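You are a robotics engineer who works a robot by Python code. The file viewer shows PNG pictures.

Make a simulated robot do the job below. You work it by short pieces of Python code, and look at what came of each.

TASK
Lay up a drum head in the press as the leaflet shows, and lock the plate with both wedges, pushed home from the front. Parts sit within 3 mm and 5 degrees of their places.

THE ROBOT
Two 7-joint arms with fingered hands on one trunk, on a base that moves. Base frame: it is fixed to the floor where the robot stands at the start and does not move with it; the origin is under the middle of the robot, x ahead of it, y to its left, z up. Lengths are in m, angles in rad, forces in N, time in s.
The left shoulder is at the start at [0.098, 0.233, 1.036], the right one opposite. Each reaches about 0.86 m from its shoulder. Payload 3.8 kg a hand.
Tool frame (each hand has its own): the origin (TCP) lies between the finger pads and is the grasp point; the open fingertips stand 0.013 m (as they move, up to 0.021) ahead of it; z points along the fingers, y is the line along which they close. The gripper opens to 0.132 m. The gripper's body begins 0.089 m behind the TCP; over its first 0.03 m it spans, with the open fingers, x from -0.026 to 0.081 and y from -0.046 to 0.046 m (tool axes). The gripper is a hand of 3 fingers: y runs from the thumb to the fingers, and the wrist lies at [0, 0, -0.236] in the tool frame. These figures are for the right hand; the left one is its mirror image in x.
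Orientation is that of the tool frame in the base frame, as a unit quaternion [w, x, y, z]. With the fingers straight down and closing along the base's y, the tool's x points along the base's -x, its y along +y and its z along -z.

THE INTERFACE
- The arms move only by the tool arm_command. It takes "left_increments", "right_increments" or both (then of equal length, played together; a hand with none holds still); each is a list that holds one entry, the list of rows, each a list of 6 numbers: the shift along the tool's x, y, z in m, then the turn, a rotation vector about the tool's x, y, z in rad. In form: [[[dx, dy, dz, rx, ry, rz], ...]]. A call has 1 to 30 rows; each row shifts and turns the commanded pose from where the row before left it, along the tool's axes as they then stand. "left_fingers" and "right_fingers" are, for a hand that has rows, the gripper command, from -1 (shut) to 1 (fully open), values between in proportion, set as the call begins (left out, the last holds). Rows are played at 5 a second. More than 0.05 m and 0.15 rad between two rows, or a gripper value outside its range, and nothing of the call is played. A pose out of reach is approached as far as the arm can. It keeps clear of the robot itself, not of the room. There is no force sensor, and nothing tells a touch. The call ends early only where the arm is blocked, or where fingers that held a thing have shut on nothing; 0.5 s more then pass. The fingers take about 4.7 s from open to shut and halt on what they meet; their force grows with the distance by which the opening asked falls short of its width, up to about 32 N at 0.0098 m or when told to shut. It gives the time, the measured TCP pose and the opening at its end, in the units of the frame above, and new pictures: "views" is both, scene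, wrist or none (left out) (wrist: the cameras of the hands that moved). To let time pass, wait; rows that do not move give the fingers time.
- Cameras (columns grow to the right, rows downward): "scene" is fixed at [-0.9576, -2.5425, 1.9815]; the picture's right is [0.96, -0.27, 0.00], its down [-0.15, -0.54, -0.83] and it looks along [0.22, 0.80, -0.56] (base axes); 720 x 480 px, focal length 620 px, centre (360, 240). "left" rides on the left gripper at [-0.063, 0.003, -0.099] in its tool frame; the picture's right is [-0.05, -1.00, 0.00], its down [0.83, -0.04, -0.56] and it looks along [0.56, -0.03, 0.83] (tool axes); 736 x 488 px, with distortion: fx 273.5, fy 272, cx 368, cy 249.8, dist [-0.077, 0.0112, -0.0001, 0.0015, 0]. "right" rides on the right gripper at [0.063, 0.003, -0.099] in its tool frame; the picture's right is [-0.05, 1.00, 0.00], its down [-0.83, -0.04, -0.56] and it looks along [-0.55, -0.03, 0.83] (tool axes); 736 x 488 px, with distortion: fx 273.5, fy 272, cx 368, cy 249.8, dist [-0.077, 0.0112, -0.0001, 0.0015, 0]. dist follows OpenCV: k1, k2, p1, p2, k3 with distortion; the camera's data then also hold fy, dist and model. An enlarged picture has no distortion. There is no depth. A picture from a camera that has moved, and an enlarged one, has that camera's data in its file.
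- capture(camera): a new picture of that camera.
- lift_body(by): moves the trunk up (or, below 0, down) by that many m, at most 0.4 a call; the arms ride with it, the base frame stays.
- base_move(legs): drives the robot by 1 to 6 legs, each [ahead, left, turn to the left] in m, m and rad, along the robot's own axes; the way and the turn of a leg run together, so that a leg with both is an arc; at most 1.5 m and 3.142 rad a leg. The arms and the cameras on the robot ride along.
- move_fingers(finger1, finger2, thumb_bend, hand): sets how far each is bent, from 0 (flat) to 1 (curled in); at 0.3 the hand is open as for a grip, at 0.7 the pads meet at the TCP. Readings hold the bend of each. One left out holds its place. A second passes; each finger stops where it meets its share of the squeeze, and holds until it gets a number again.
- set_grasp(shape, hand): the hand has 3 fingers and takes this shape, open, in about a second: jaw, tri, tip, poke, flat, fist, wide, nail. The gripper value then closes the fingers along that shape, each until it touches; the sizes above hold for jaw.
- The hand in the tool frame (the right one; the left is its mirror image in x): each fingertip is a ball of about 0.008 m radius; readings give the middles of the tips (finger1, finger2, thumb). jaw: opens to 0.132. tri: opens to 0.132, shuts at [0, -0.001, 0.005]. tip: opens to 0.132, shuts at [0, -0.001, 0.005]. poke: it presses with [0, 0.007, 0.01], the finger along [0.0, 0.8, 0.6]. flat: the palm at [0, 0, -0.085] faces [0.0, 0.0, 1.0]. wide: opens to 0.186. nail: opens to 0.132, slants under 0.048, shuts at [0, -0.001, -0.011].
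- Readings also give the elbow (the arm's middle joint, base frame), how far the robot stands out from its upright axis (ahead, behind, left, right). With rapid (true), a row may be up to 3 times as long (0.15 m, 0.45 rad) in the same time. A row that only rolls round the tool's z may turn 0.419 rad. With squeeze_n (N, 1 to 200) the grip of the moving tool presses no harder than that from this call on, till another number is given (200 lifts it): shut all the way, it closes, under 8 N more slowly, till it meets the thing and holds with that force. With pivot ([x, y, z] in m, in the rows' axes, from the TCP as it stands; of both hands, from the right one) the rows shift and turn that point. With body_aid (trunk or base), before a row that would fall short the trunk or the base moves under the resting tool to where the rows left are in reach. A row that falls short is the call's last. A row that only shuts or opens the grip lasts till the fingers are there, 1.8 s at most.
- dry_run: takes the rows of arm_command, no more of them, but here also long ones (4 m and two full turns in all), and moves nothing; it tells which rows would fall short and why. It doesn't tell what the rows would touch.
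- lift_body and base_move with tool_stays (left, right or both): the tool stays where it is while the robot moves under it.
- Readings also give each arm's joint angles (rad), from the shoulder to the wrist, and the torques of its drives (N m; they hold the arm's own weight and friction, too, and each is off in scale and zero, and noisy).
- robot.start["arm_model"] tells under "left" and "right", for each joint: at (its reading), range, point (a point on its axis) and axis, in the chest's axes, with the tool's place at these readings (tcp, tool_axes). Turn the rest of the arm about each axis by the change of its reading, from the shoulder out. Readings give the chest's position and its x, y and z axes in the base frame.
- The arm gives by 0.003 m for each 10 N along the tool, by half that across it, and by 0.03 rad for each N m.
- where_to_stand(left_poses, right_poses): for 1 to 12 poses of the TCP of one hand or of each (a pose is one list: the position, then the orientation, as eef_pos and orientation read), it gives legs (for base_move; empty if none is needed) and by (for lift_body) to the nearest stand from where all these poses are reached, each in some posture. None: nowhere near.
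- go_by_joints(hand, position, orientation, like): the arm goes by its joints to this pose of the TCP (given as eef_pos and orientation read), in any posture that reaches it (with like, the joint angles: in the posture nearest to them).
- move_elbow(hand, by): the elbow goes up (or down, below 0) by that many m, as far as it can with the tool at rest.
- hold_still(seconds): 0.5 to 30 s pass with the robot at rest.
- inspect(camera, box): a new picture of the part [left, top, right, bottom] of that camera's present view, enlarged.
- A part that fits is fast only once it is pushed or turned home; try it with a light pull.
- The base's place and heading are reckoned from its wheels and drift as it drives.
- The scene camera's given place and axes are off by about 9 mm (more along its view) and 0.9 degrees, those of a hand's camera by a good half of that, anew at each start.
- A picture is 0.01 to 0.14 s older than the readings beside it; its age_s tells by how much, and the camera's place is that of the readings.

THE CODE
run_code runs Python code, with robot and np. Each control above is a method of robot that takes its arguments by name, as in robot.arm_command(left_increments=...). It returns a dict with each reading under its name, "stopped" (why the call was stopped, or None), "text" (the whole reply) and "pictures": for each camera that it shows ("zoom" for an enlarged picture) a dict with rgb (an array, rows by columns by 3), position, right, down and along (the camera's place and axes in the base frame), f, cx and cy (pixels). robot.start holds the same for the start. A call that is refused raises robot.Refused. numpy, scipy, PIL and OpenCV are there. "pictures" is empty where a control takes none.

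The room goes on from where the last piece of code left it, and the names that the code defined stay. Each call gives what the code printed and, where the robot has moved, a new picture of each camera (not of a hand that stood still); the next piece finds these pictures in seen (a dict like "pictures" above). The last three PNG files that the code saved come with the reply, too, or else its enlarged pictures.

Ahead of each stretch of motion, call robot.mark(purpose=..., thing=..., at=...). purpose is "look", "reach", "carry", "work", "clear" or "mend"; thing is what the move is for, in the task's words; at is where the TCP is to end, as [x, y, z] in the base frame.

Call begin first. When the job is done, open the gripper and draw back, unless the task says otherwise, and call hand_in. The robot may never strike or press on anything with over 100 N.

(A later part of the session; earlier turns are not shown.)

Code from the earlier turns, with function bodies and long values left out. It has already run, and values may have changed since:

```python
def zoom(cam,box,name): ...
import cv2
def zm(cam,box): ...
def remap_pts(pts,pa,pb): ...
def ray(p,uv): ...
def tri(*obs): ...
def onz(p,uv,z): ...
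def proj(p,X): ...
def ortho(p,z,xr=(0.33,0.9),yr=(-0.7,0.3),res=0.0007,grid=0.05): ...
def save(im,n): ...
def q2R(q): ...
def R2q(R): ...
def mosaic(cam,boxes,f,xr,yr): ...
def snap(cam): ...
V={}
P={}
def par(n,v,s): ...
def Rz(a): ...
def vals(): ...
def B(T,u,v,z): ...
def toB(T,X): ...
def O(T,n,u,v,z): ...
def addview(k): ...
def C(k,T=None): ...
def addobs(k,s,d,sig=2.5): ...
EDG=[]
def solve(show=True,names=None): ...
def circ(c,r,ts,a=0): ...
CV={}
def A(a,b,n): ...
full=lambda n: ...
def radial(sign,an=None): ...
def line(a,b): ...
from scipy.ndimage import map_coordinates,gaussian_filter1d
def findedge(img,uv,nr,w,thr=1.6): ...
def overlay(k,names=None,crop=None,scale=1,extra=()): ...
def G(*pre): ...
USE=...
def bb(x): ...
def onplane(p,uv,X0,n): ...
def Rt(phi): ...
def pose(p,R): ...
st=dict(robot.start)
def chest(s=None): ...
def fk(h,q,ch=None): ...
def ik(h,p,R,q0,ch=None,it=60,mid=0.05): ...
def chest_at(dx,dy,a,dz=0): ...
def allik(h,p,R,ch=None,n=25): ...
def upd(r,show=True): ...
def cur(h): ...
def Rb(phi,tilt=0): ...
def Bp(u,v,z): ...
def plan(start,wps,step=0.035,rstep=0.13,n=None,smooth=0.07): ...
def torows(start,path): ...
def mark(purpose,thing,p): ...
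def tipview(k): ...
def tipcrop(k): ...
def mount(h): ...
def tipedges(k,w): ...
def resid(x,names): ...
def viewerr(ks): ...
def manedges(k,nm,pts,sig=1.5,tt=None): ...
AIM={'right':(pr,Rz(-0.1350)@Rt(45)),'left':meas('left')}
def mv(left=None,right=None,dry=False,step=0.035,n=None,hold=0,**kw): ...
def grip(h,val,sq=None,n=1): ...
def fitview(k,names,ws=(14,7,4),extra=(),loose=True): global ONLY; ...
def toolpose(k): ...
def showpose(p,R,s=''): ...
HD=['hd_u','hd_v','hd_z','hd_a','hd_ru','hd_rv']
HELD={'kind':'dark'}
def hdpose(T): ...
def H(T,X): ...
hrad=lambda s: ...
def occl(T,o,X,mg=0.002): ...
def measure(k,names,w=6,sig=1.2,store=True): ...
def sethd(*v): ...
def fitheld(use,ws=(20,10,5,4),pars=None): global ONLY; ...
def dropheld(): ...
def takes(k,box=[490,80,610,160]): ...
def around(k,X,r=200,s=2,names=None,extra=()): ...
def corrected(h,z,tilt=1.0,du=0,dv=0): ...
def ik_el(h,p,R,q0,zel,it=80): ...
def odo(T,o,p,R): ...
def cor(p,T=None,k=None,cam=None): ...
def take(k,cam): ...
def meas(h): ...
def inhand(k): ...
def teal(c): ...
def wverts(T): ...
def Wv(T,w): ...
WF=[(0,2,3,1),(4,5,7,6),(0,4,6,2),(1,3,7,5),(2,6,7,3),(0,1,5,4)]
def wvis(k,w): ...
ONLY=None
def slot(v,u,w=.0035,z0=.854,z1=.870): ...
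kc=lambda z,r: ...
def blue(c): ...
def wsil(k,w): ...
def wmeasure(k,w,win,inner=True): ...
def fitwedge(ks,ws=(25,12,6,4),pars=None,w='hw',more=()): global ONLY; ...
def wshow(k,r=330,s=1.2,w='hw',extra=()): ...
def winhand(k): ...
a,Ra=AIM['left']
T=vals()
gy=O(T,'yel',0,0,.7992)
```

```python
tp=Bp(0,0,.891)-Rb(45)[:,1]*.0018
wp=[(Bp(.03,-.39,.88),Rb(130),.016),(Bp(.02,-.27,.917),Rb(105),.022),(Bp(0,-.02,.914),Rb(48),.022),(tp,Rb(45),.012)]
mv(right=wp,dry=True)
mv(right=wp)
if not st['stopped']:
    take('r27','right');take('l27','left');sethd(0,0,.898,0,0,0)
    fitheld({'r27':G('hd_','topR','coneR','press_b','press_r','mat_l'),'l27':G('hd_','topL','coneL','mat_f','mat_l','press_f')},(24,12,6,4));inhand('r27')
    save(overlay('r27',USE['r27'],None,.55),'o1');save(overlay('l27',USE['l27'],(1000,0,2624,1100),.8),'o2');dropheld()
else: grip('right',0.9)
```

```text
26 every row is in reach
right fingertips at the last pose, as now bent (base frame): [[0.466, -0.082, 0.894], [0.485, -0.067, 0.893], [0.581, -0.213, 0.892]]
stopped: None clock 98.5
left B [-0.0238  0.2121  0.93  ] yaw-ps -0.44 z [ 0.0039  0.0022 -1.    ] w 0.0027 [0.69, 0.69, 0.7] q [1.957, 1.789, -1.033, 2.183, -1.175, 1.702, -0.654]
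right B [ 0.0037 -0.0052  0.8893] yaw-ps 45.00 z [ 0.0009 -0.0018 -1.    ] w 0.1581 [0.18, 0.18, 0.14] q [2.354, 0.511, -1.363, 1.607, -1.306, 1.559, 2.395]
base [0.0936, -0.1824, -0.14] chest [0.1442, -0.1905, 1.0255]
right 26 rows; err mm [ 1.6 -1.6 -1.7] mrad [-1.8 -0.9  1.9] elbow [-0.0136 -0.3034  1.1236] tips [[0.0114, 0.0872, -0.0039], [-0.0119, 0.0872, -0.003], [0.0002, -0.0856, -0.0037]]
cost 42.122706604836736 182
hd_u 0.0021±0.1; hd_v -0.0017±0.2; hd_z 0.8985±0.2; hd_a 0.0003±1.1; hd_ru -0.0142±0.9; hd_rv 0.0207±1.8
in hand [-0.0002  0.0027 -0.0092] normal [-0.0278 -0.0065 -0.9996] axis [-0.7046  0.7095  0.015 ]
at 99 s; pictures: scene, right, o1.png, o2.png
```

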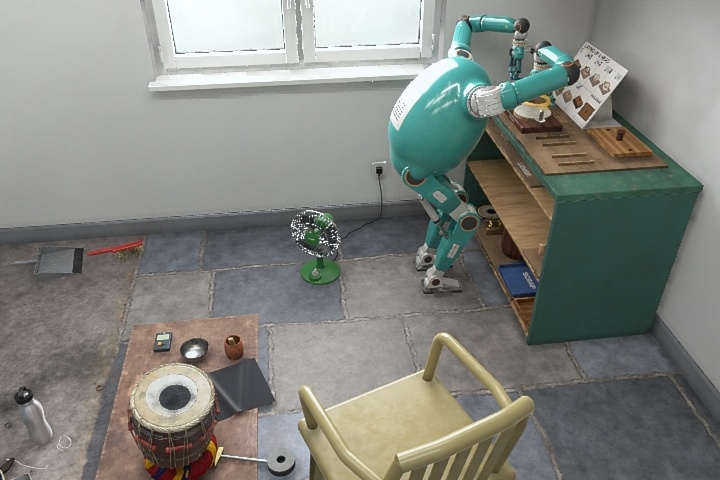

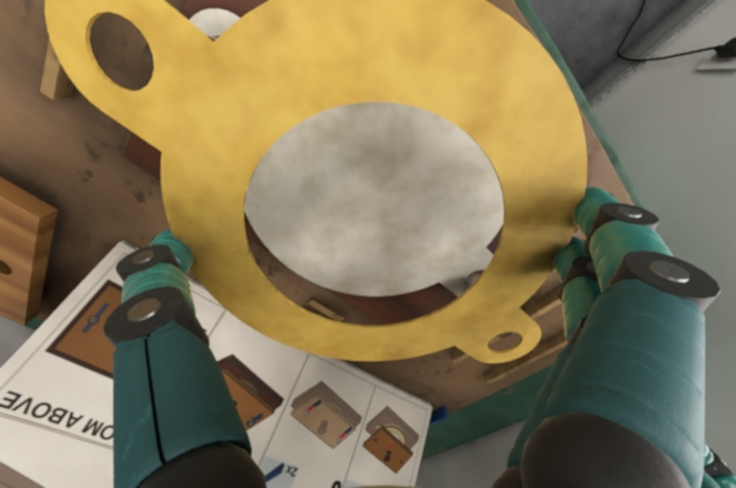

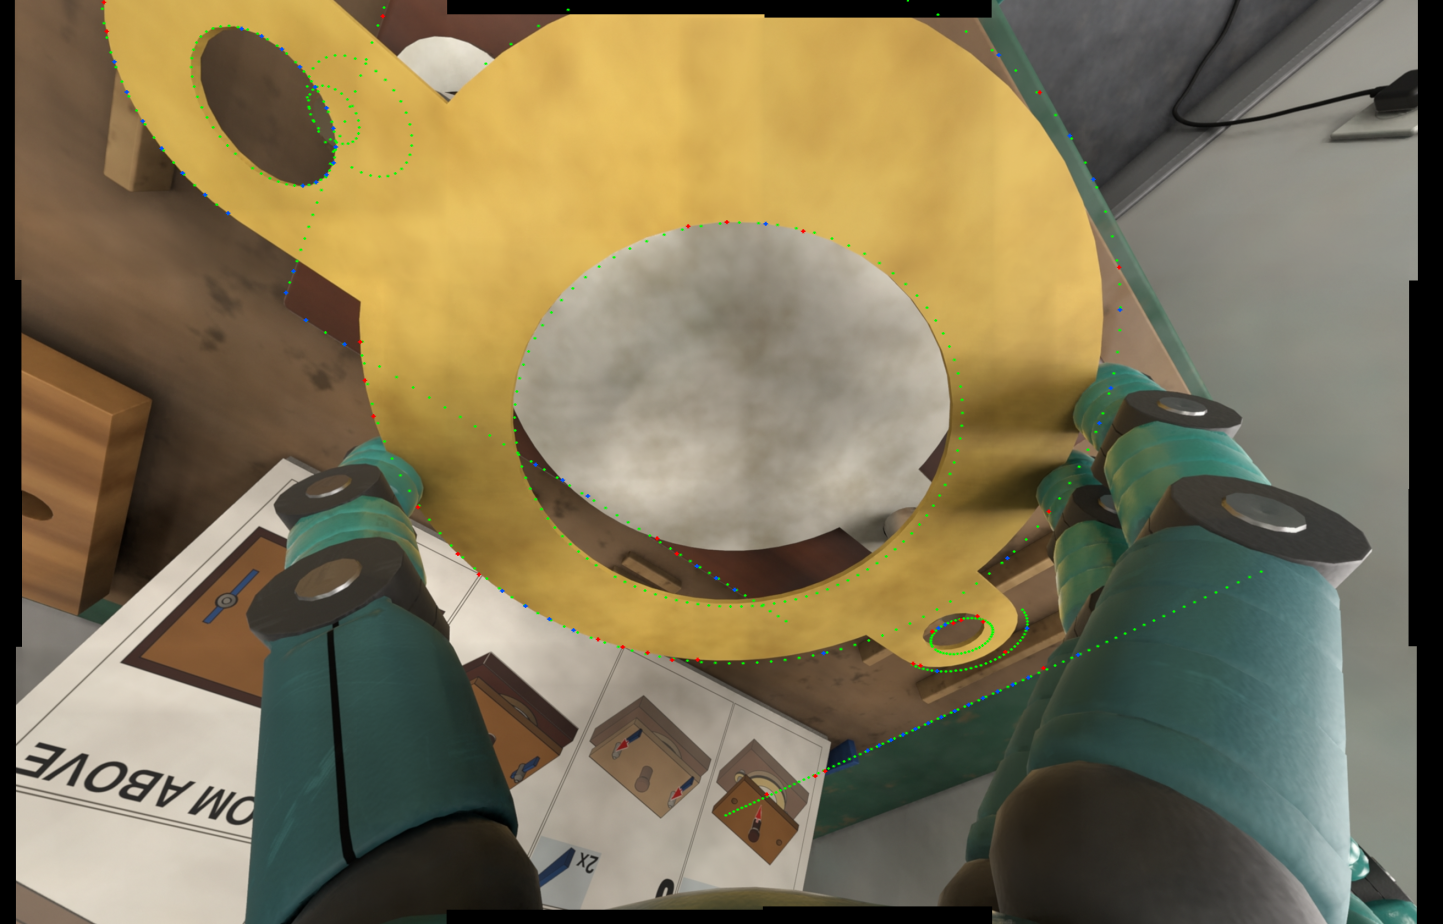

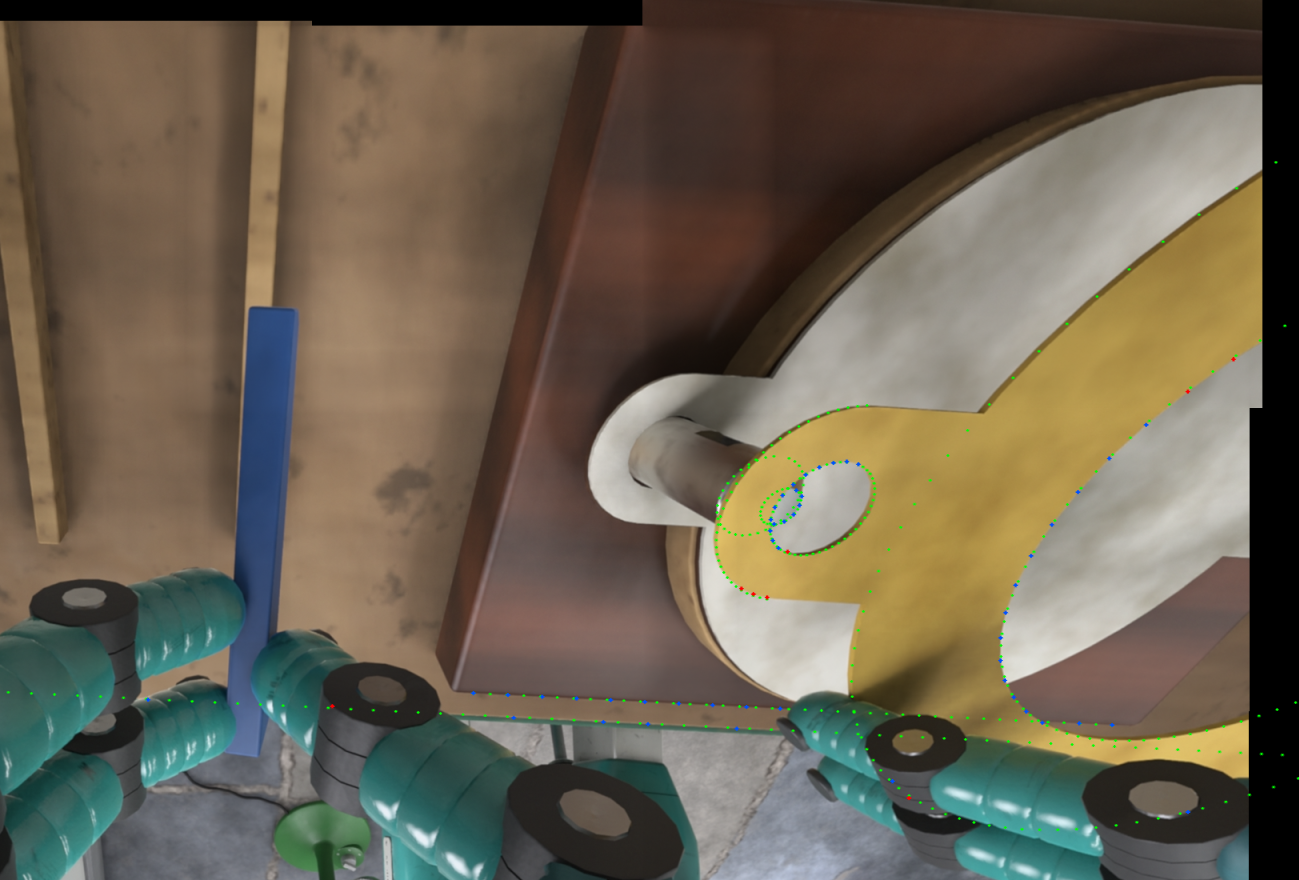

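```python
CV['stack']=(lambda T,ts:circ(B(T,-.0004,-.0001,.8405),T['R'],ts,T['psi']),np.r_[A(-70,70,30),A(110,250,30)],radial(1,'psi'))
def reset(*ks):
    for k in ks:
        EDG[:]=[e for e in EDG if e[0]!=k]
        for a in 'tr':
            for i in range(3): P[f'{k}_{a}{i}'][0]=0
def hd_from(k,pin,Rin):
    p,R=toolpose(k);q=bb(p+R@pin);Q=Rz(-P['psi'][0])@R@Rin;rv=np.cross([0,0,1],Q[:,2]);rv*=np.arcsin(np.linalg.norm(rv))/(np.linalg.norm(rv)+1e-12);Z=cv2.Rodrigues(-rv)[0]@Q;sethd(*q,np.arctan2(Z[1,0],Z[0,0]),rv[0],rv[1])
def get_in(k):
    p,R=toolpose(k);q,Q=hdpose(vals());return R.T@(q-p),R.T@Q
reset('r27','l27');takes('s27')
fitview('r27',G('stack','press_b','mat_l'),(12,6));fitview('l27',G('stack','mat_f','mat_l','press_f'),(12,6))
n=np.array([-.0135,.0034,-1]);y=np.array([-.7071,.707,.012]);hd_from('r27',np.array([-.0003,.0018,-.0074]),np.c_[np.cross(y,n),y,n])
fitheld({'r27':G('hd_','stack','press_b','press_r','mat_l'),'l27':G('hd_','stack','mat_f','mat_l','press_f'),'s27':G('hd_hR','hd_i')},(24,12,6,4));inhand('r27')
save(overlay('r27',USE['r27'],None,.55),'o1');save(np.hstack([around('l27',Bp(0,.1,.89),200,2),around('s27',Bp(0,-.1,.89),100,4)]),'o2');dropheld()
```

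```text
cost 35.720247754037715 282
hd_u 0.0016±0.1; hd_v -0.0027±0.1; hd_z 0.8974±0.1; hd_a -0.0008±1.0; hd_ru -0.0202±0.7; hd_rv 0.0105±1.3
in hand [-0.0004  0.0014 -0.0074] normal [-0.0222  0.0057 -0.9997] axis [-0.7073  0.7067  0.0197]
at 99 s; pictures: o1.png, o2.png
```

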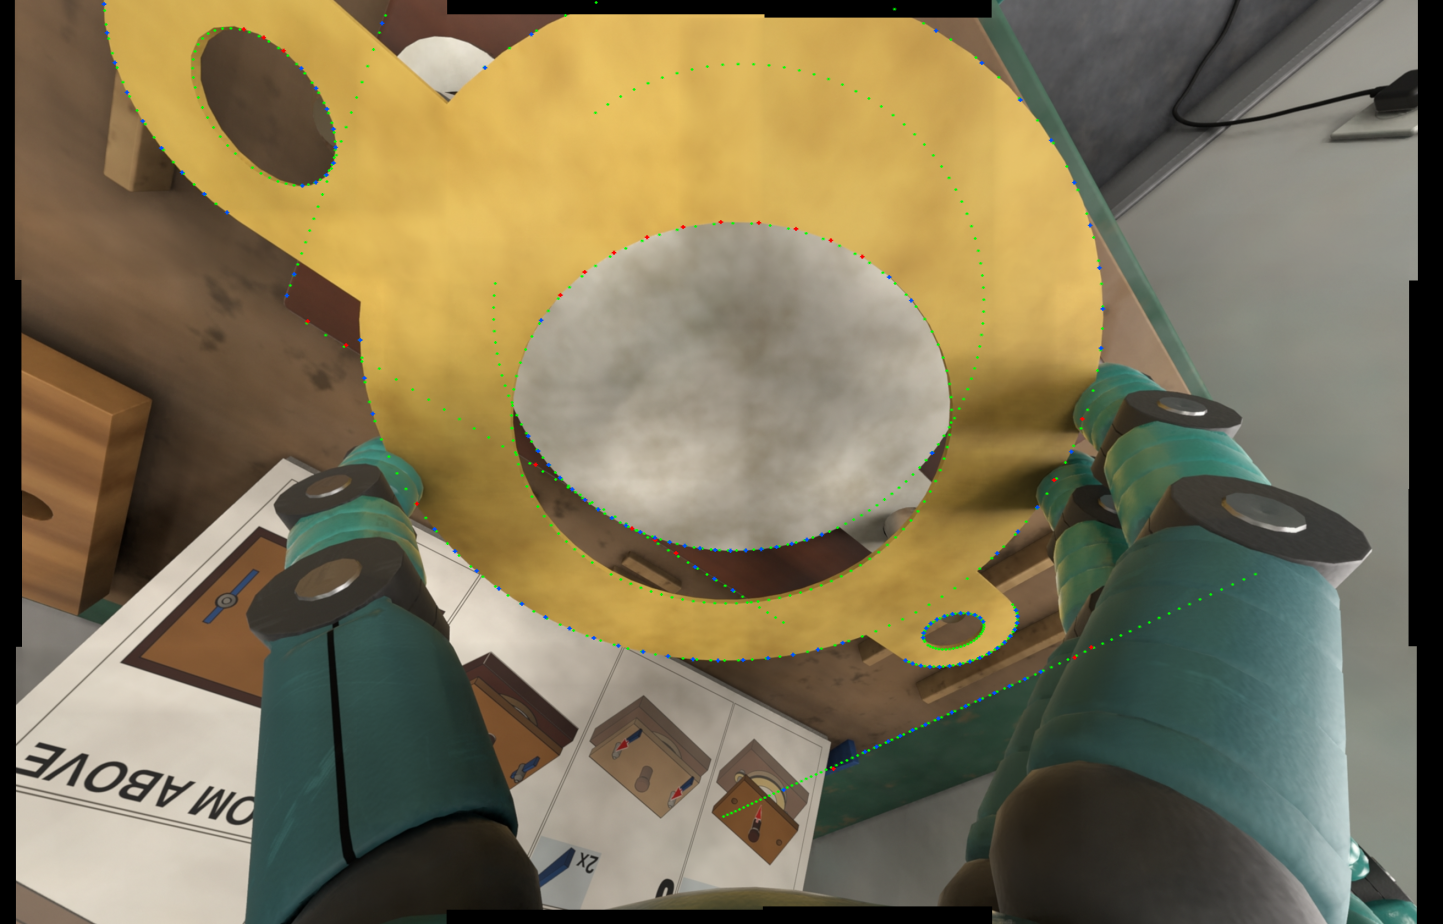

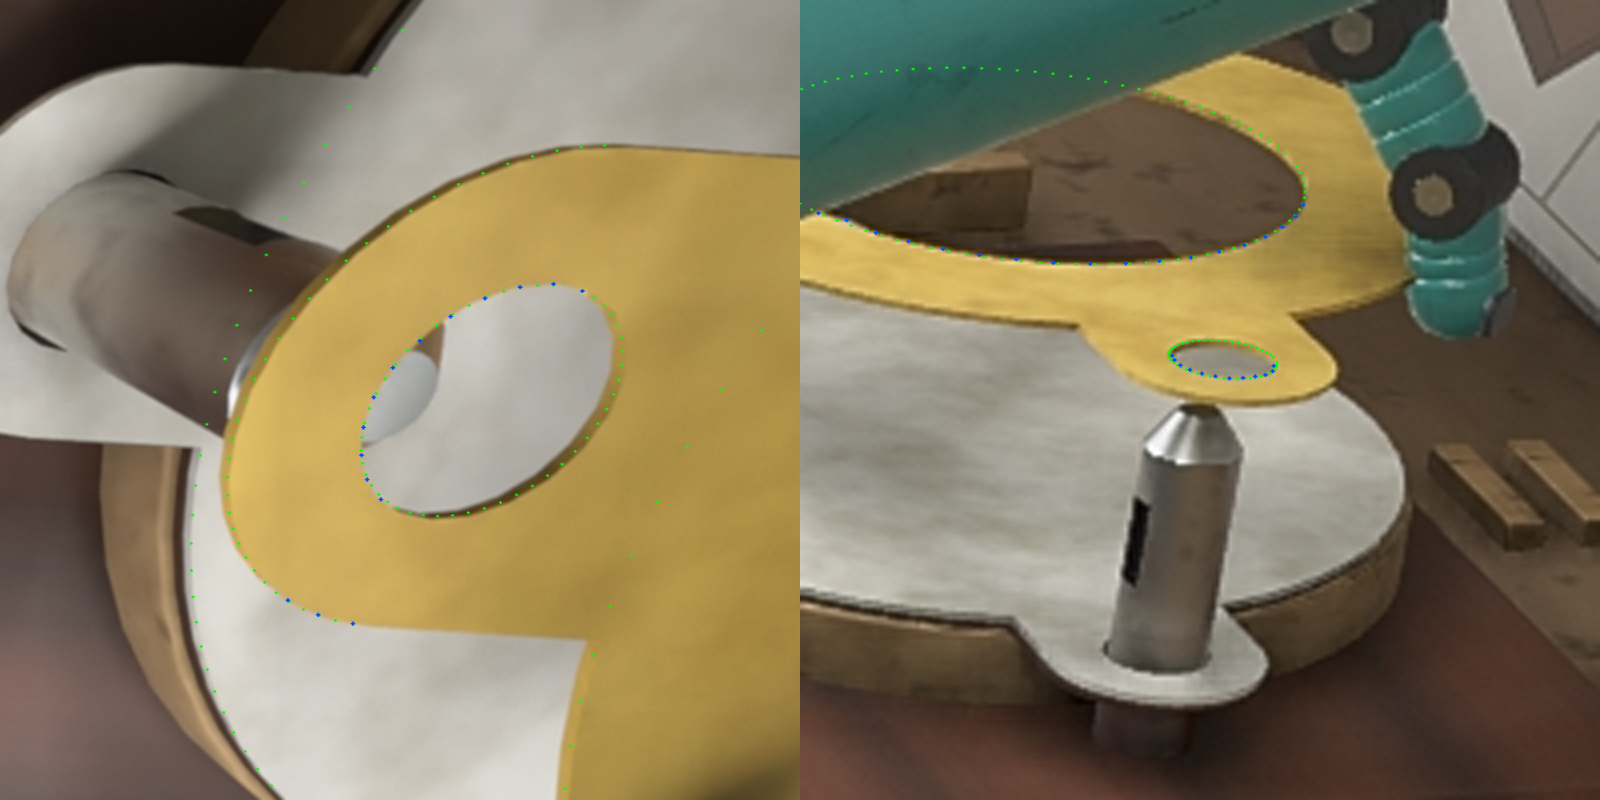

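```python
IN=get_in('r27')
mv(right=[(*corrected('right',.8865,1.0),.006)])
take('r28','right');take('l28','left');takes('s28');sethd(0,0,.8865,0,0,0)
fitview('r28',G('stack','press_b','mat_l'),(12,6));fitview('l28',G('stack','mat_f','mat_l','press_f'),(12,6));hd_from('r28',*IN)
fitheld({'r28':G('hd_','stack','top','mat_l'),'l28':G('hd_','topL','stack','mat_f','mat_l','press_f'),'s28':G('hd_hR','hd_i')},(16,8,4));inhand('r28')
save(np.vstack([np.hstack([around('l28',Bp(0,.1,.885),100,3.5),around('s28',Bp(0,-.1,.885),50,7)]),np.hstack([around('r28',Bp(0,.1,.885),100,3.5),around('r28',Bp(0,-.1,.885),200,1.75)])]),'o2');dropheld()
```

```text
stopped: None clock 99.7
left B [-0.024   0.2119  0.9301] yaw-ps -0.44 z [ 0.0039  0.0022 -1.    ] w 0.0027 [0.69, 0.69, 0.7] q [1.957, 1.789, -1.033, 2.183, -1.175, 1.702, -0.654]
right B [ 0.0011 -0.0021  0.88  ] yaw-ps 45.04 z [ 0.0153  0.0187 -0.9997] w 0.1581 [0.18, 0.18, 0.14] q [2.339, 0.515, -1.368, 1.639, -1.335, 1.524, 2.416]
base [0.0936, -0.1824, -0.14] chest [0.1441, -0.1907, 1.0255]
right 4 rows; err mm [ 0.6 -1.3 -0.1] mrad [-1.5 -4.8  1.8] elbow [-0.0125 -0.3076  1.1145] tips [[0.0114, 0.0872, -0.0039], [-0.0119, 0.0872, -0.003], [0.0002, -0.0856, -0.0037]]
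cost 38.61401643487933 308
hd_u 0.0001±0.1; hd_v 0.0010±0.1; hd_z 0.8874±0.1; hd_a 0.0012±0.6; hd_ru 0.0012±0.6; hd_rv -0.0027±1.1
in hand [-0.0004  0.0015 -0.0074] normal [-0.0217  0.0069 -0.9997] axis [-0.7074  0.7066  0.0202]
at 100 s; pictures: scene, right, o2.png
```

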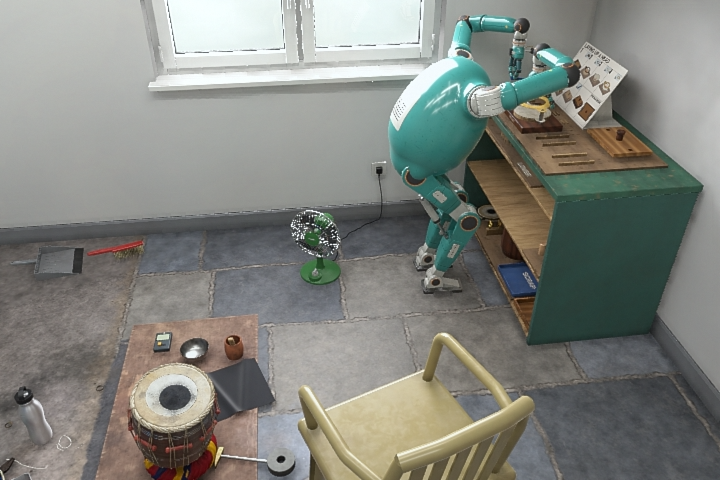

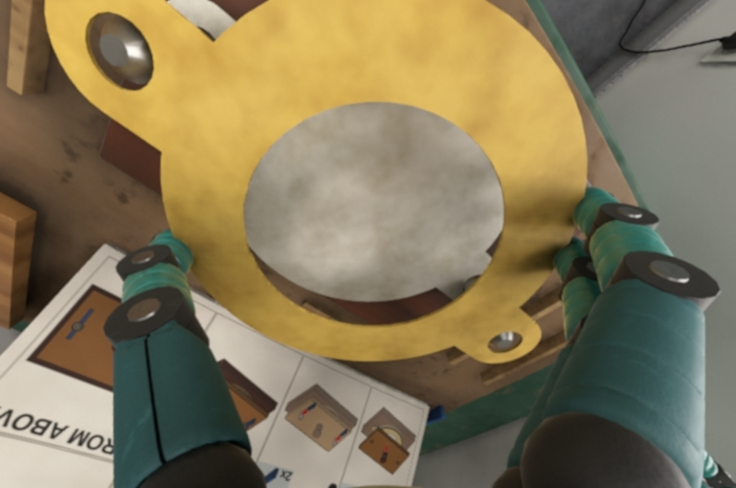

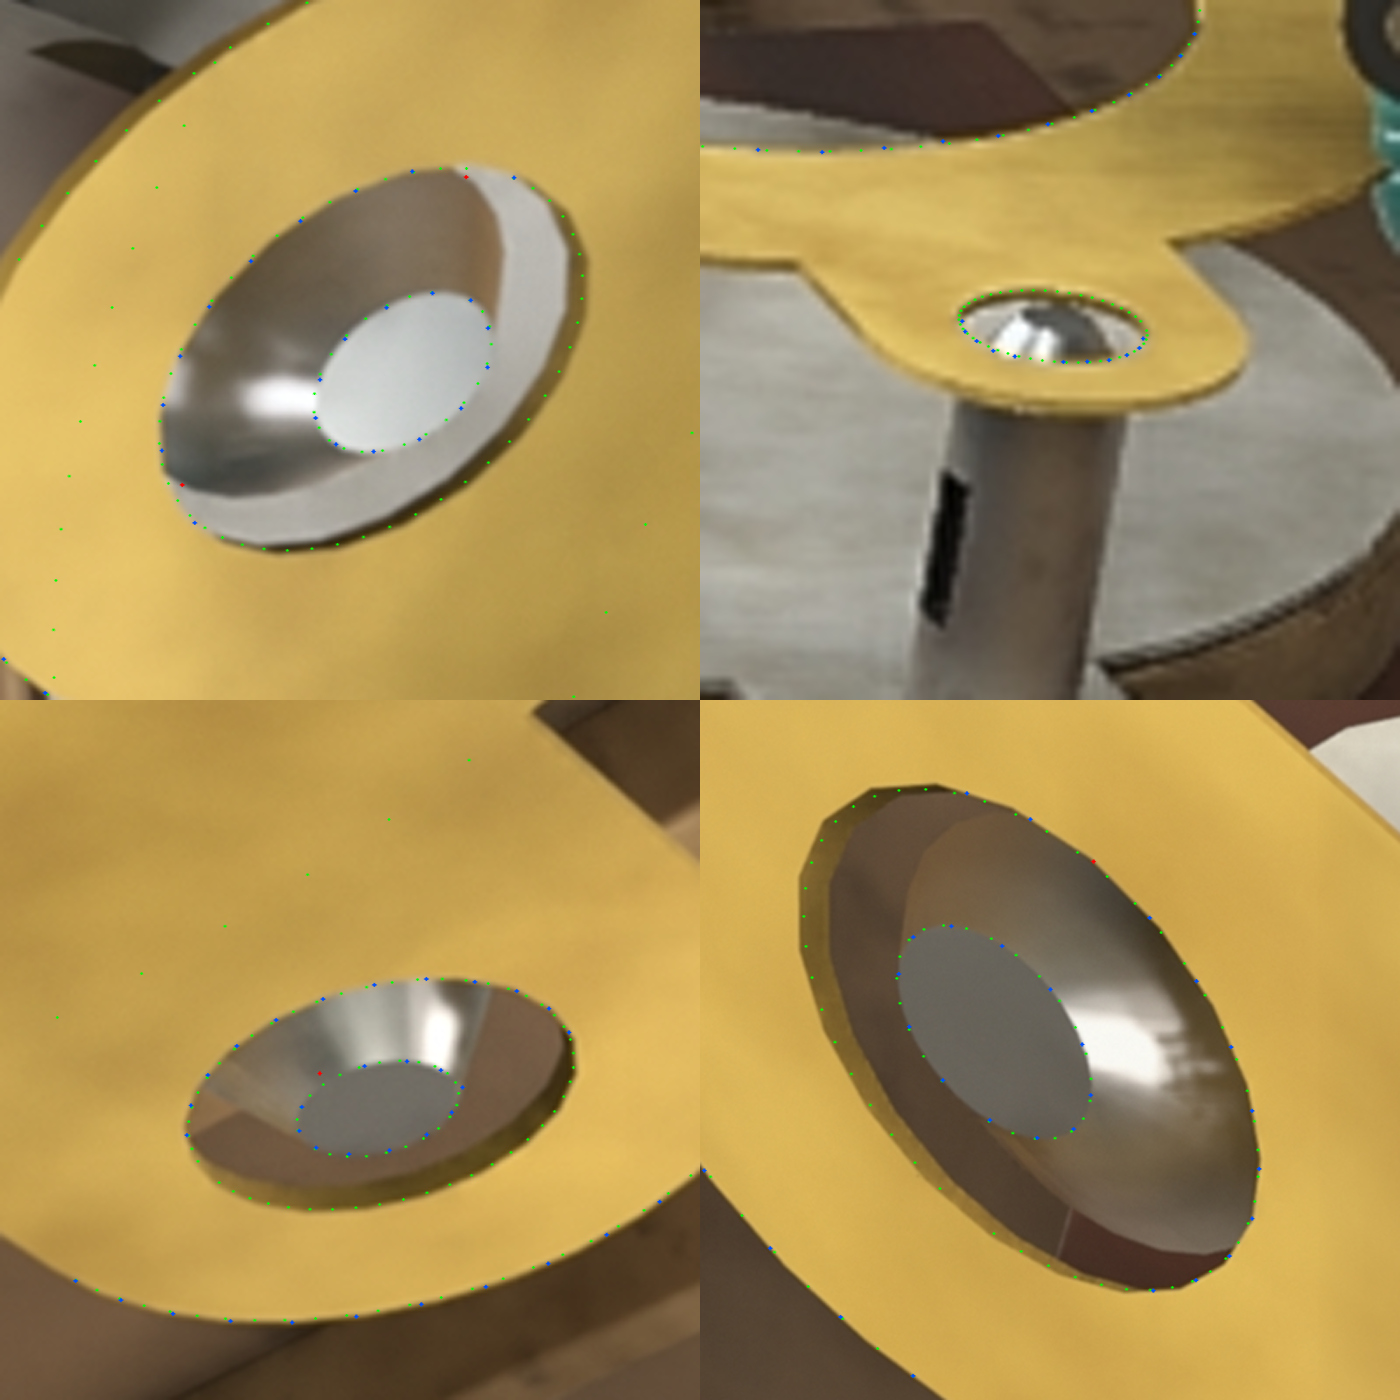

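```python
IN=get_in('r28')
a=corrected('right',.884,0.3);b=corrected('right',.8595,0.3)
mv(right=[(*a,.003),(*b,.005)])
take('r29','right');take('l29','left');takes('s29');sethd(0,0,.8595,0,0,0)
fitview('r29',G('stack','press_b','mat_l','top'),(12,6));fitview('l29',G('topL','coneL','mat_f','mat_l','press_f'),(12,6));hd_from('r29',*IN)
fitheld({'r29':G('hd_o','hd_i','hd_lR','stack','top','coneR','mat_l'),'l29':G('hd_o','hd_i','hd_hL','topL','coneL','mat_f','mat_l','press_f'),'s29':G('hd_i')},(16,8,4));inhand('r29')
save(overlay('r29',USE['r29'],None,.55),'o1');dropheld()
```

```text
stopped: None clock 101.9
left B [-0.0239  0.212   0.93  ] yaw-ps -0.44 z [ 0.0039  0.0022 -1.    ] w 0.0027 [0.69, 0.69, 0.7] q [1.957, 1.789, -1.033, 2.183, -1.175, 1.702, -0.654]
right B [ 0.0023 -0.0033  0.8509] yaw-ps 44.93 z [ 0.0153  0.0232 -0.9996] w 0.159 [0.18, 0.18, 0.13] q [2.297, 0.504, -1.4, 1.658, -1.382, 1.482, 2.429]
base [0.0936, -0.1824, -0.14] chest [0.1442, -0.1906, 1.0255]
right 9 rows; err mm [ 1.8 -1.5 -1.3] mrad [ 3.4 -5.6  1.1] elbow [-0.0094 -0.3047  1.1019] tips [[0.0114, 0.0872, -0.0039], [-0.0119, 0.0872, -0.003], [0.0002, -0.0856, -0.0037]]
cost 25.49953581482414 238
hd_u 0.0002±0.1; hd_v 0.0009±0.1; hd_z 0.8590±0.1; hd_a 0.0012±1.0; hd_ru 0.0105±0.8; hd_rv -0.0147±1.2
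in hand [-0.0003  0.001  -0.0074] normal [-0.0092  0.005  -0.9999] axis [-0.7068  0.7074  0.01  ]
at 102 s; pictures: scene, right, o1.png
```

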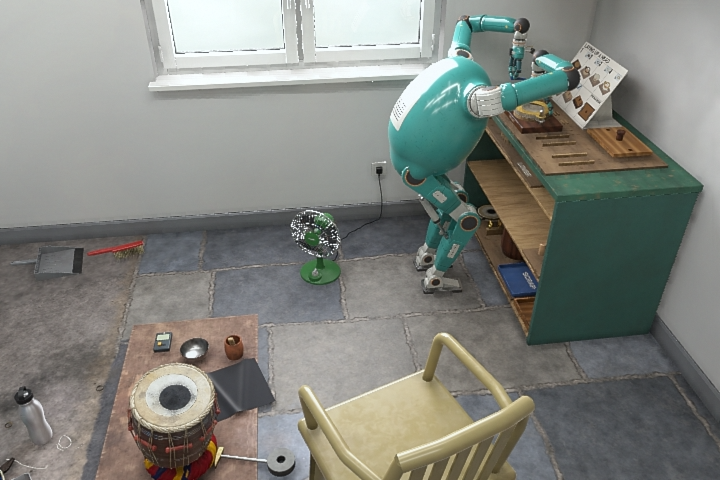

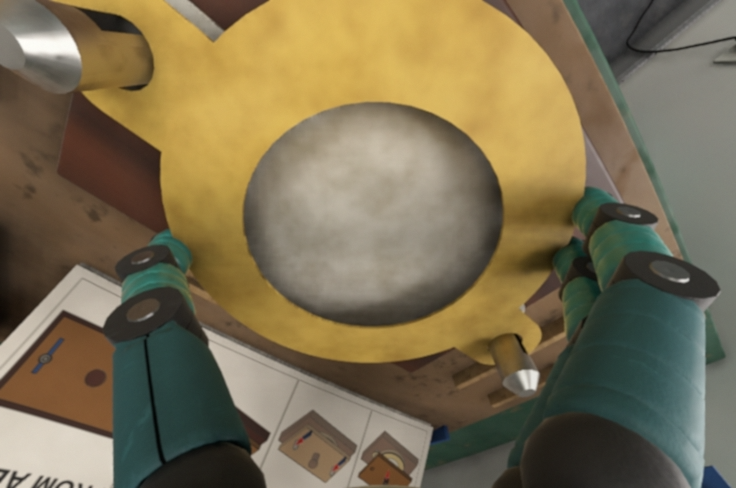

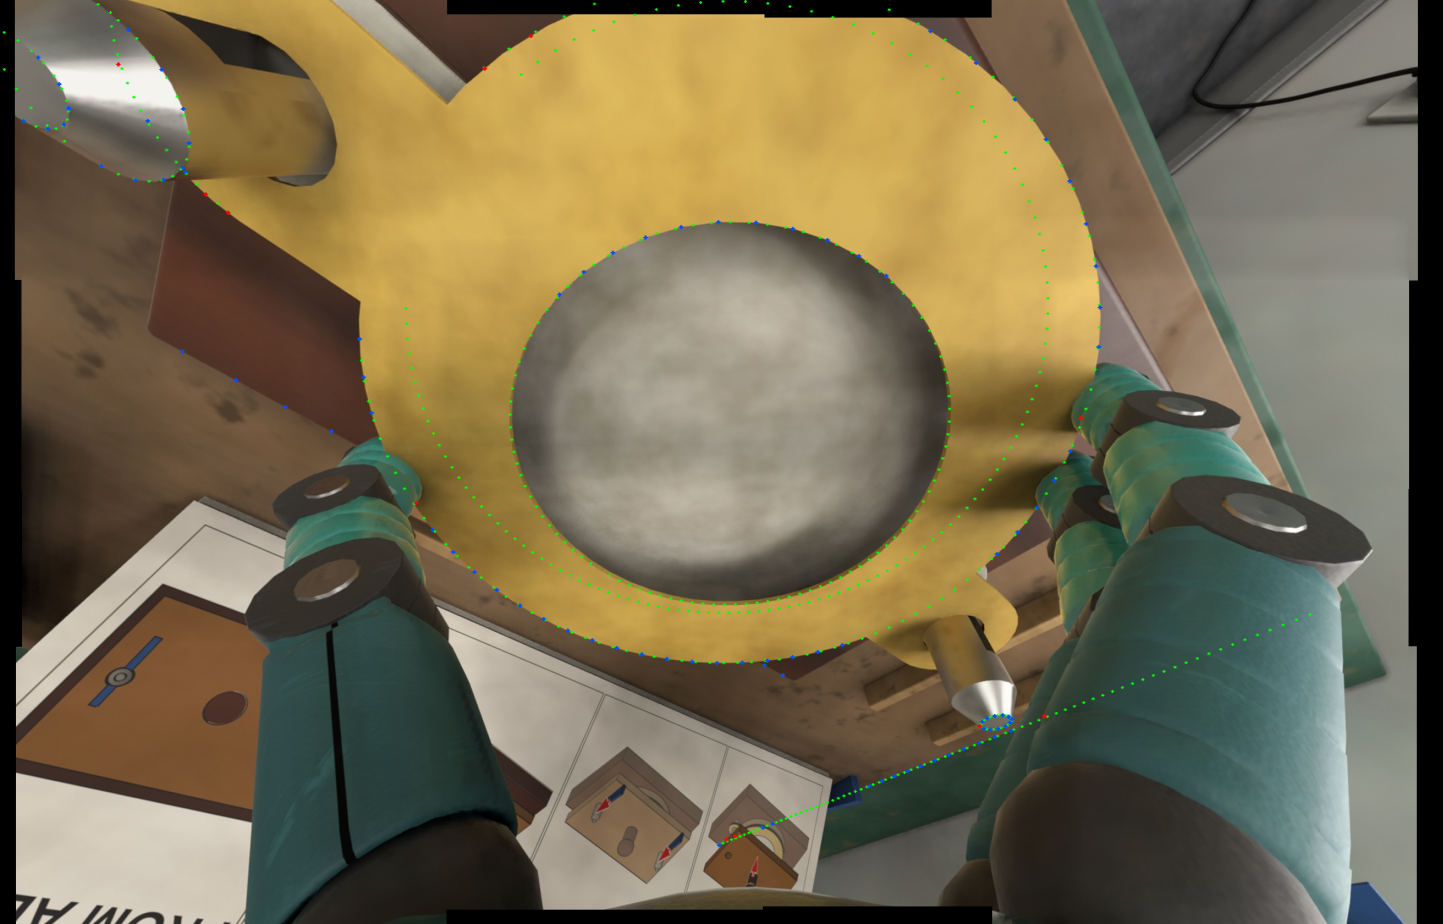

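```python
mv(right=[(*corrected('right',.8505,0.0,du=-.0001,dv=-.0002),.003)])
mark('clear','yellow ring',Bp(0,0,.92))
grip('right',0.87)
take('r30','right');take('l30','left');takes('s30');sethd(0,0,.842,0,0,0)
fitview('r30',G('mat_l','top','coneR','press_b'),(12,6));fitview('l30',G('topL','coneL','mat_f','mat_l','press_f'),(12,6))
fitheld({'r30':G('hd_o','hd_i','top','coneR','mat_l'),'l30':G('hd_o','hd_i','hd_hL','topL','coneL','mat_f','mat_l','press_f'),'s30':G('hd_i')},(16,8,4));showpose(*toolpose('r30'));showpose(*meas('right'));dropheld()
save(np.hstack([around('l30',Bp(0,.1,.85),200,2,[]),around('s30',Bp(0,-.1,.85),100,4,[])]),'o2')
```

```text
stopped: None clock 103.1
left B [-0.0238  0.2121  0.93  ] yaw-ps -0.44 z [ 0.0039  0.0022 -1.    ] w 0.0027 [0.69, 0.69, 0.7] q [1.957, 1.789, -1.033, 2.183, -1.175, 1.702, -0.654]
right B [ 0.001  -0.0039  0.8437] yaw-ps 44.93 z [ 0.0153  0.0232 -0.9996] w 0.1591 [0.18, 0.18, 0.13] q [2.285, 0.506, -1.408, 1.672, -1.395, 1.471, 2.436]
base [0.0936, -0.1824, -0.14] chest [0.1442, -0.1905, 1.0255]
right 5 rows; err mm [ 0.8 -1.  -0. ] mrad [ 3.4 -5.6  2.3] elbow [-0.0092 -0.3082  1.0984] tips [[0.0115, 0.0873, -0.003], [-0.0119, 0.0872, -0.003], [0.0002, -0.0856, -0.0037]]
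grip None 104.3 0.1746 [0.1, 0.1, 0.0] [[0.0121, 0.0953, -0.0074], [-0.0118, 0.095, -0.0079], [0.0, -0.0959, -0.0103]] [ 0.0008 -0.0042  0.8438]
cost 27.33108175753155 240
hd_u -0.0003±0.1; hd_v -0.0001±0.1; hd_z 0.8421±0.1; hd_a -0.0004±1.6; hd_ru -0.0004±1.0; hd_rv -0.0041±1.2
 [-0.0004 -0.0018  0.8439] yaw 45.06 z [ 0.0173  0.0204 -0.9996]
 [ 0.     -0.0018  0.8438] yaw 45.04 z [ 0.0153  0.0232 -0.9996]
at 104 s; pictures: scene, right, o2.png
```

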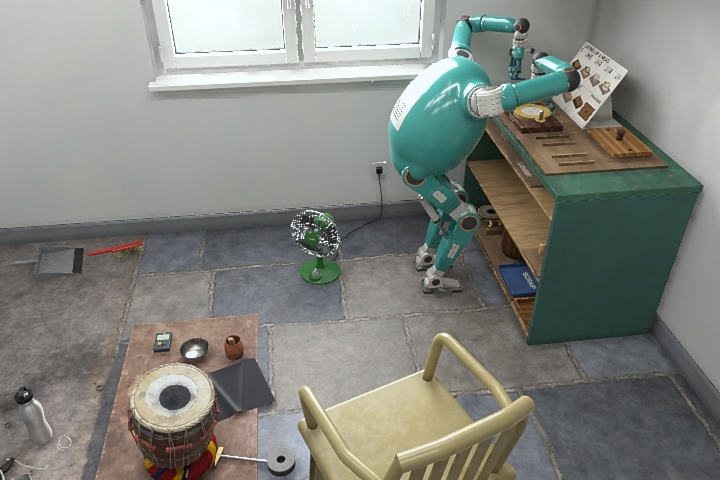

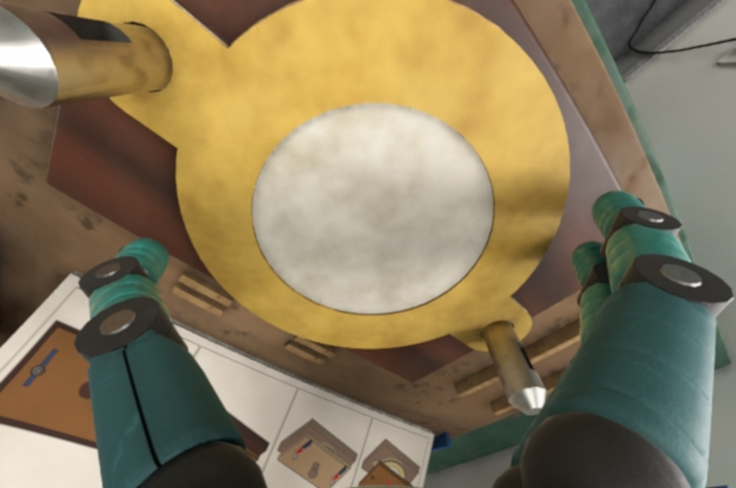

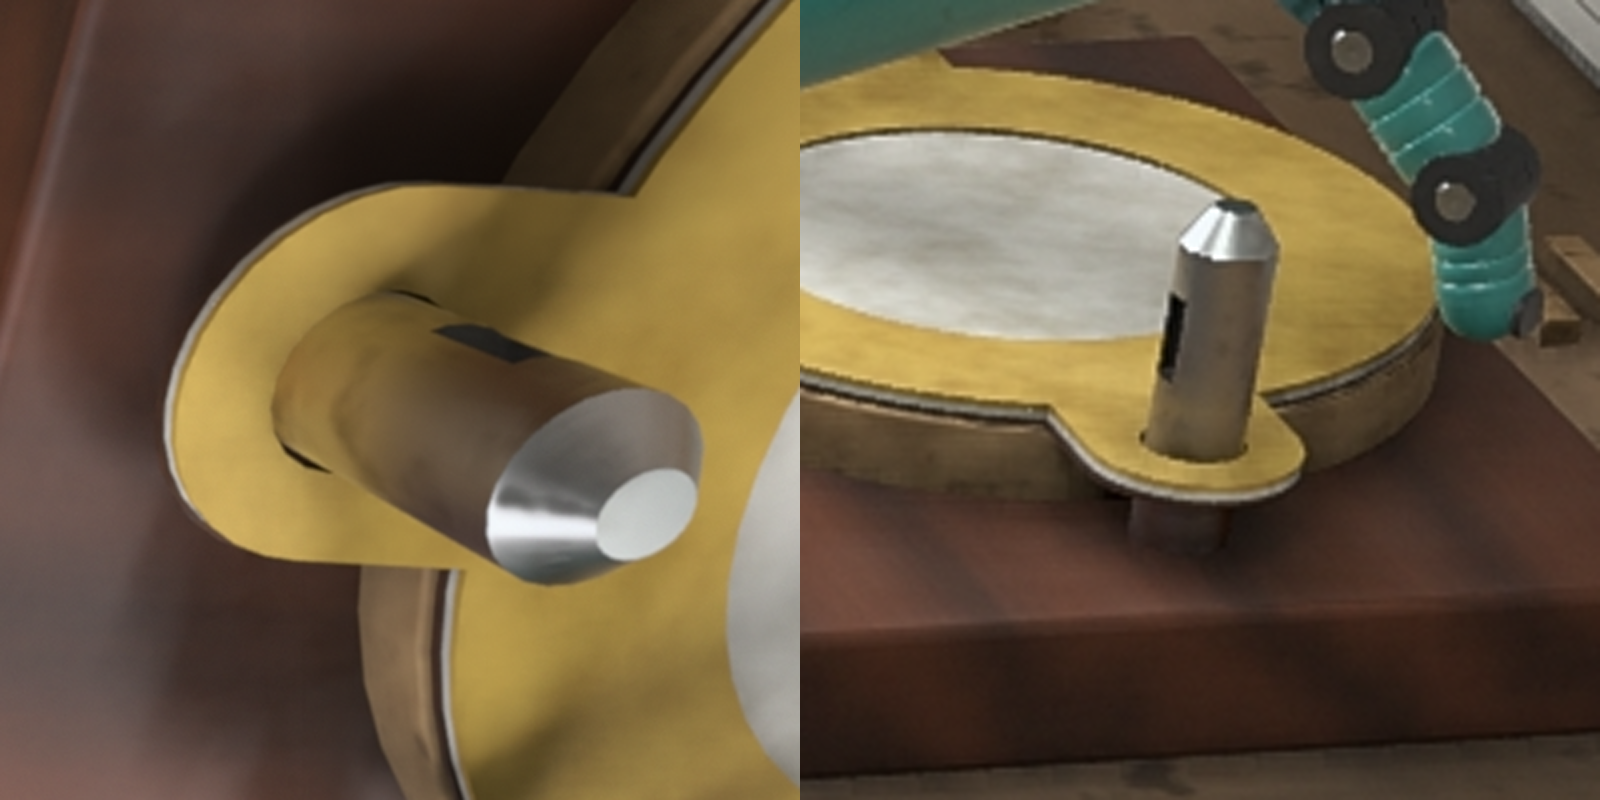

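```python
HELD['kind']=None
CV['stack']=(lambda T,ts:circ(B(T,-.0003,-.0001,.8421),T['R'],ts,T['psi']),CV['stack'][1],CV['stack'][2])
T=vals();AIM['right']=(toolpose('r30')[0],AIM['right'][1]);gk=O(T,'pl',0,0,.843)-Rb(45)[:,1]*.002
wp=[(Bp(0,0,.925),Rb(45),.03),(gk+[0,0,.075],Rb(45),.03),(gk+[0,0,.04],Rb(45),.02)]
mv(right=wp+[(gk,Rb(45))],dry=True)
mv(right=[(Bp(0,0,.875),Rb(45),.025)])
mark('reach','plate',gk)
mv(right=wp,right_fingers=.056/.093-1)
take('r31','right');fitview('r31',G('pl_h','pl_b','pl_l','pl_r','pl_f','mat_r'),(14,7,4));showpose(*toolpose('r31'));print(bb(gk))
save(overlay('r31',USE['r31'],None,.55,[circ(O(T,'pl',0,0,T['zpl']),.014,full(30)),circ(O(T,'pl',0,0,T['zpl']+.03),.018,full(30))]),'o1')
```

```text
22 every row is in reach
right fingertips at the last pose, as now bent (base frame): [[0.693, -0.408, 0.849], [0.712, -0.394, 0.85], [0.818, -0.553, 0.852]]
stopped: None clock 105.3
left B [-0.0239  0.2121  0.93  ] yaw-ps -0.44 z [ 0.0039  0.0022 -1.    ] w 0.0028 [0.69, 0.7, 0.7] q [1.957, 1.789, -1.033, 2.183, -1.175, 1.702, -0.654]
right B [ 0.0012 -0.0029  0.8737] yaw-ps 45.04 z [ 0.0018  0.0009 -1.    ] w 0.1746 [0.1, 0.1, 0.0] q [2.33, 0.497, -1.375, 1.618, -1.332, 1.534, 2.407]
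base [0.0936, -0.1824, -0.14] chest [0.1441, -0.1905, 1.0255]
right 3 rows; err mm [ 0.5 -0.6 -1.3] mrad [ 0.9 -1.8  2.6] elbow [-0.0122 -0.3036  1.1117] tips [[0.0121, 0.0953, -0.0074], [-0.0118, 0.095, -0.0079], [0.0003, -0.0963, -0.0113]]
stopped: None clock 109.7
left B [-0.0239  0.212   0.93  ] yaw-ps -0.44 z [ 0.002   0.0001 -1.    ] w 0.0028 [0.69, 0.69, 0.7] q [1.957, 1.789, -1.031, 2.183, -1.175, 1.702, -0.654]
right B [ 0.2762 -0.3045  0.8813] yaw-ps 45.14 z [ 0.0018  0.0009 -1.    ] w 0.0557 [0.53, 0.53, 0.53] q [2.189, 0.74, -1.405, 0.637, -1.44, 1.672, 1.166]
base [0.0936, -0.1824, -0.14] chest [0.1442, -0.1906, 1.0254]
right 20 rows; err mm [ 0.1 -0.8 -1.7] mrad [ 0.9 -1.8  4.5] elbow [-0.0068 -0.3852  1.0845] tips [[0.0124, 0.0352, 0.0046], [-0.0126, 0.0347, 0.0055], [0.0001, -0.0364, 0.003]]
 [ 0.2748 -0.302   0.8821] yaw 45.22 z [ 0.0018  0.0024 -1.    ]
[ 0.2759 -0.3008  0.843 ]
at 110 s; pictures: scene, right, o1.png
```

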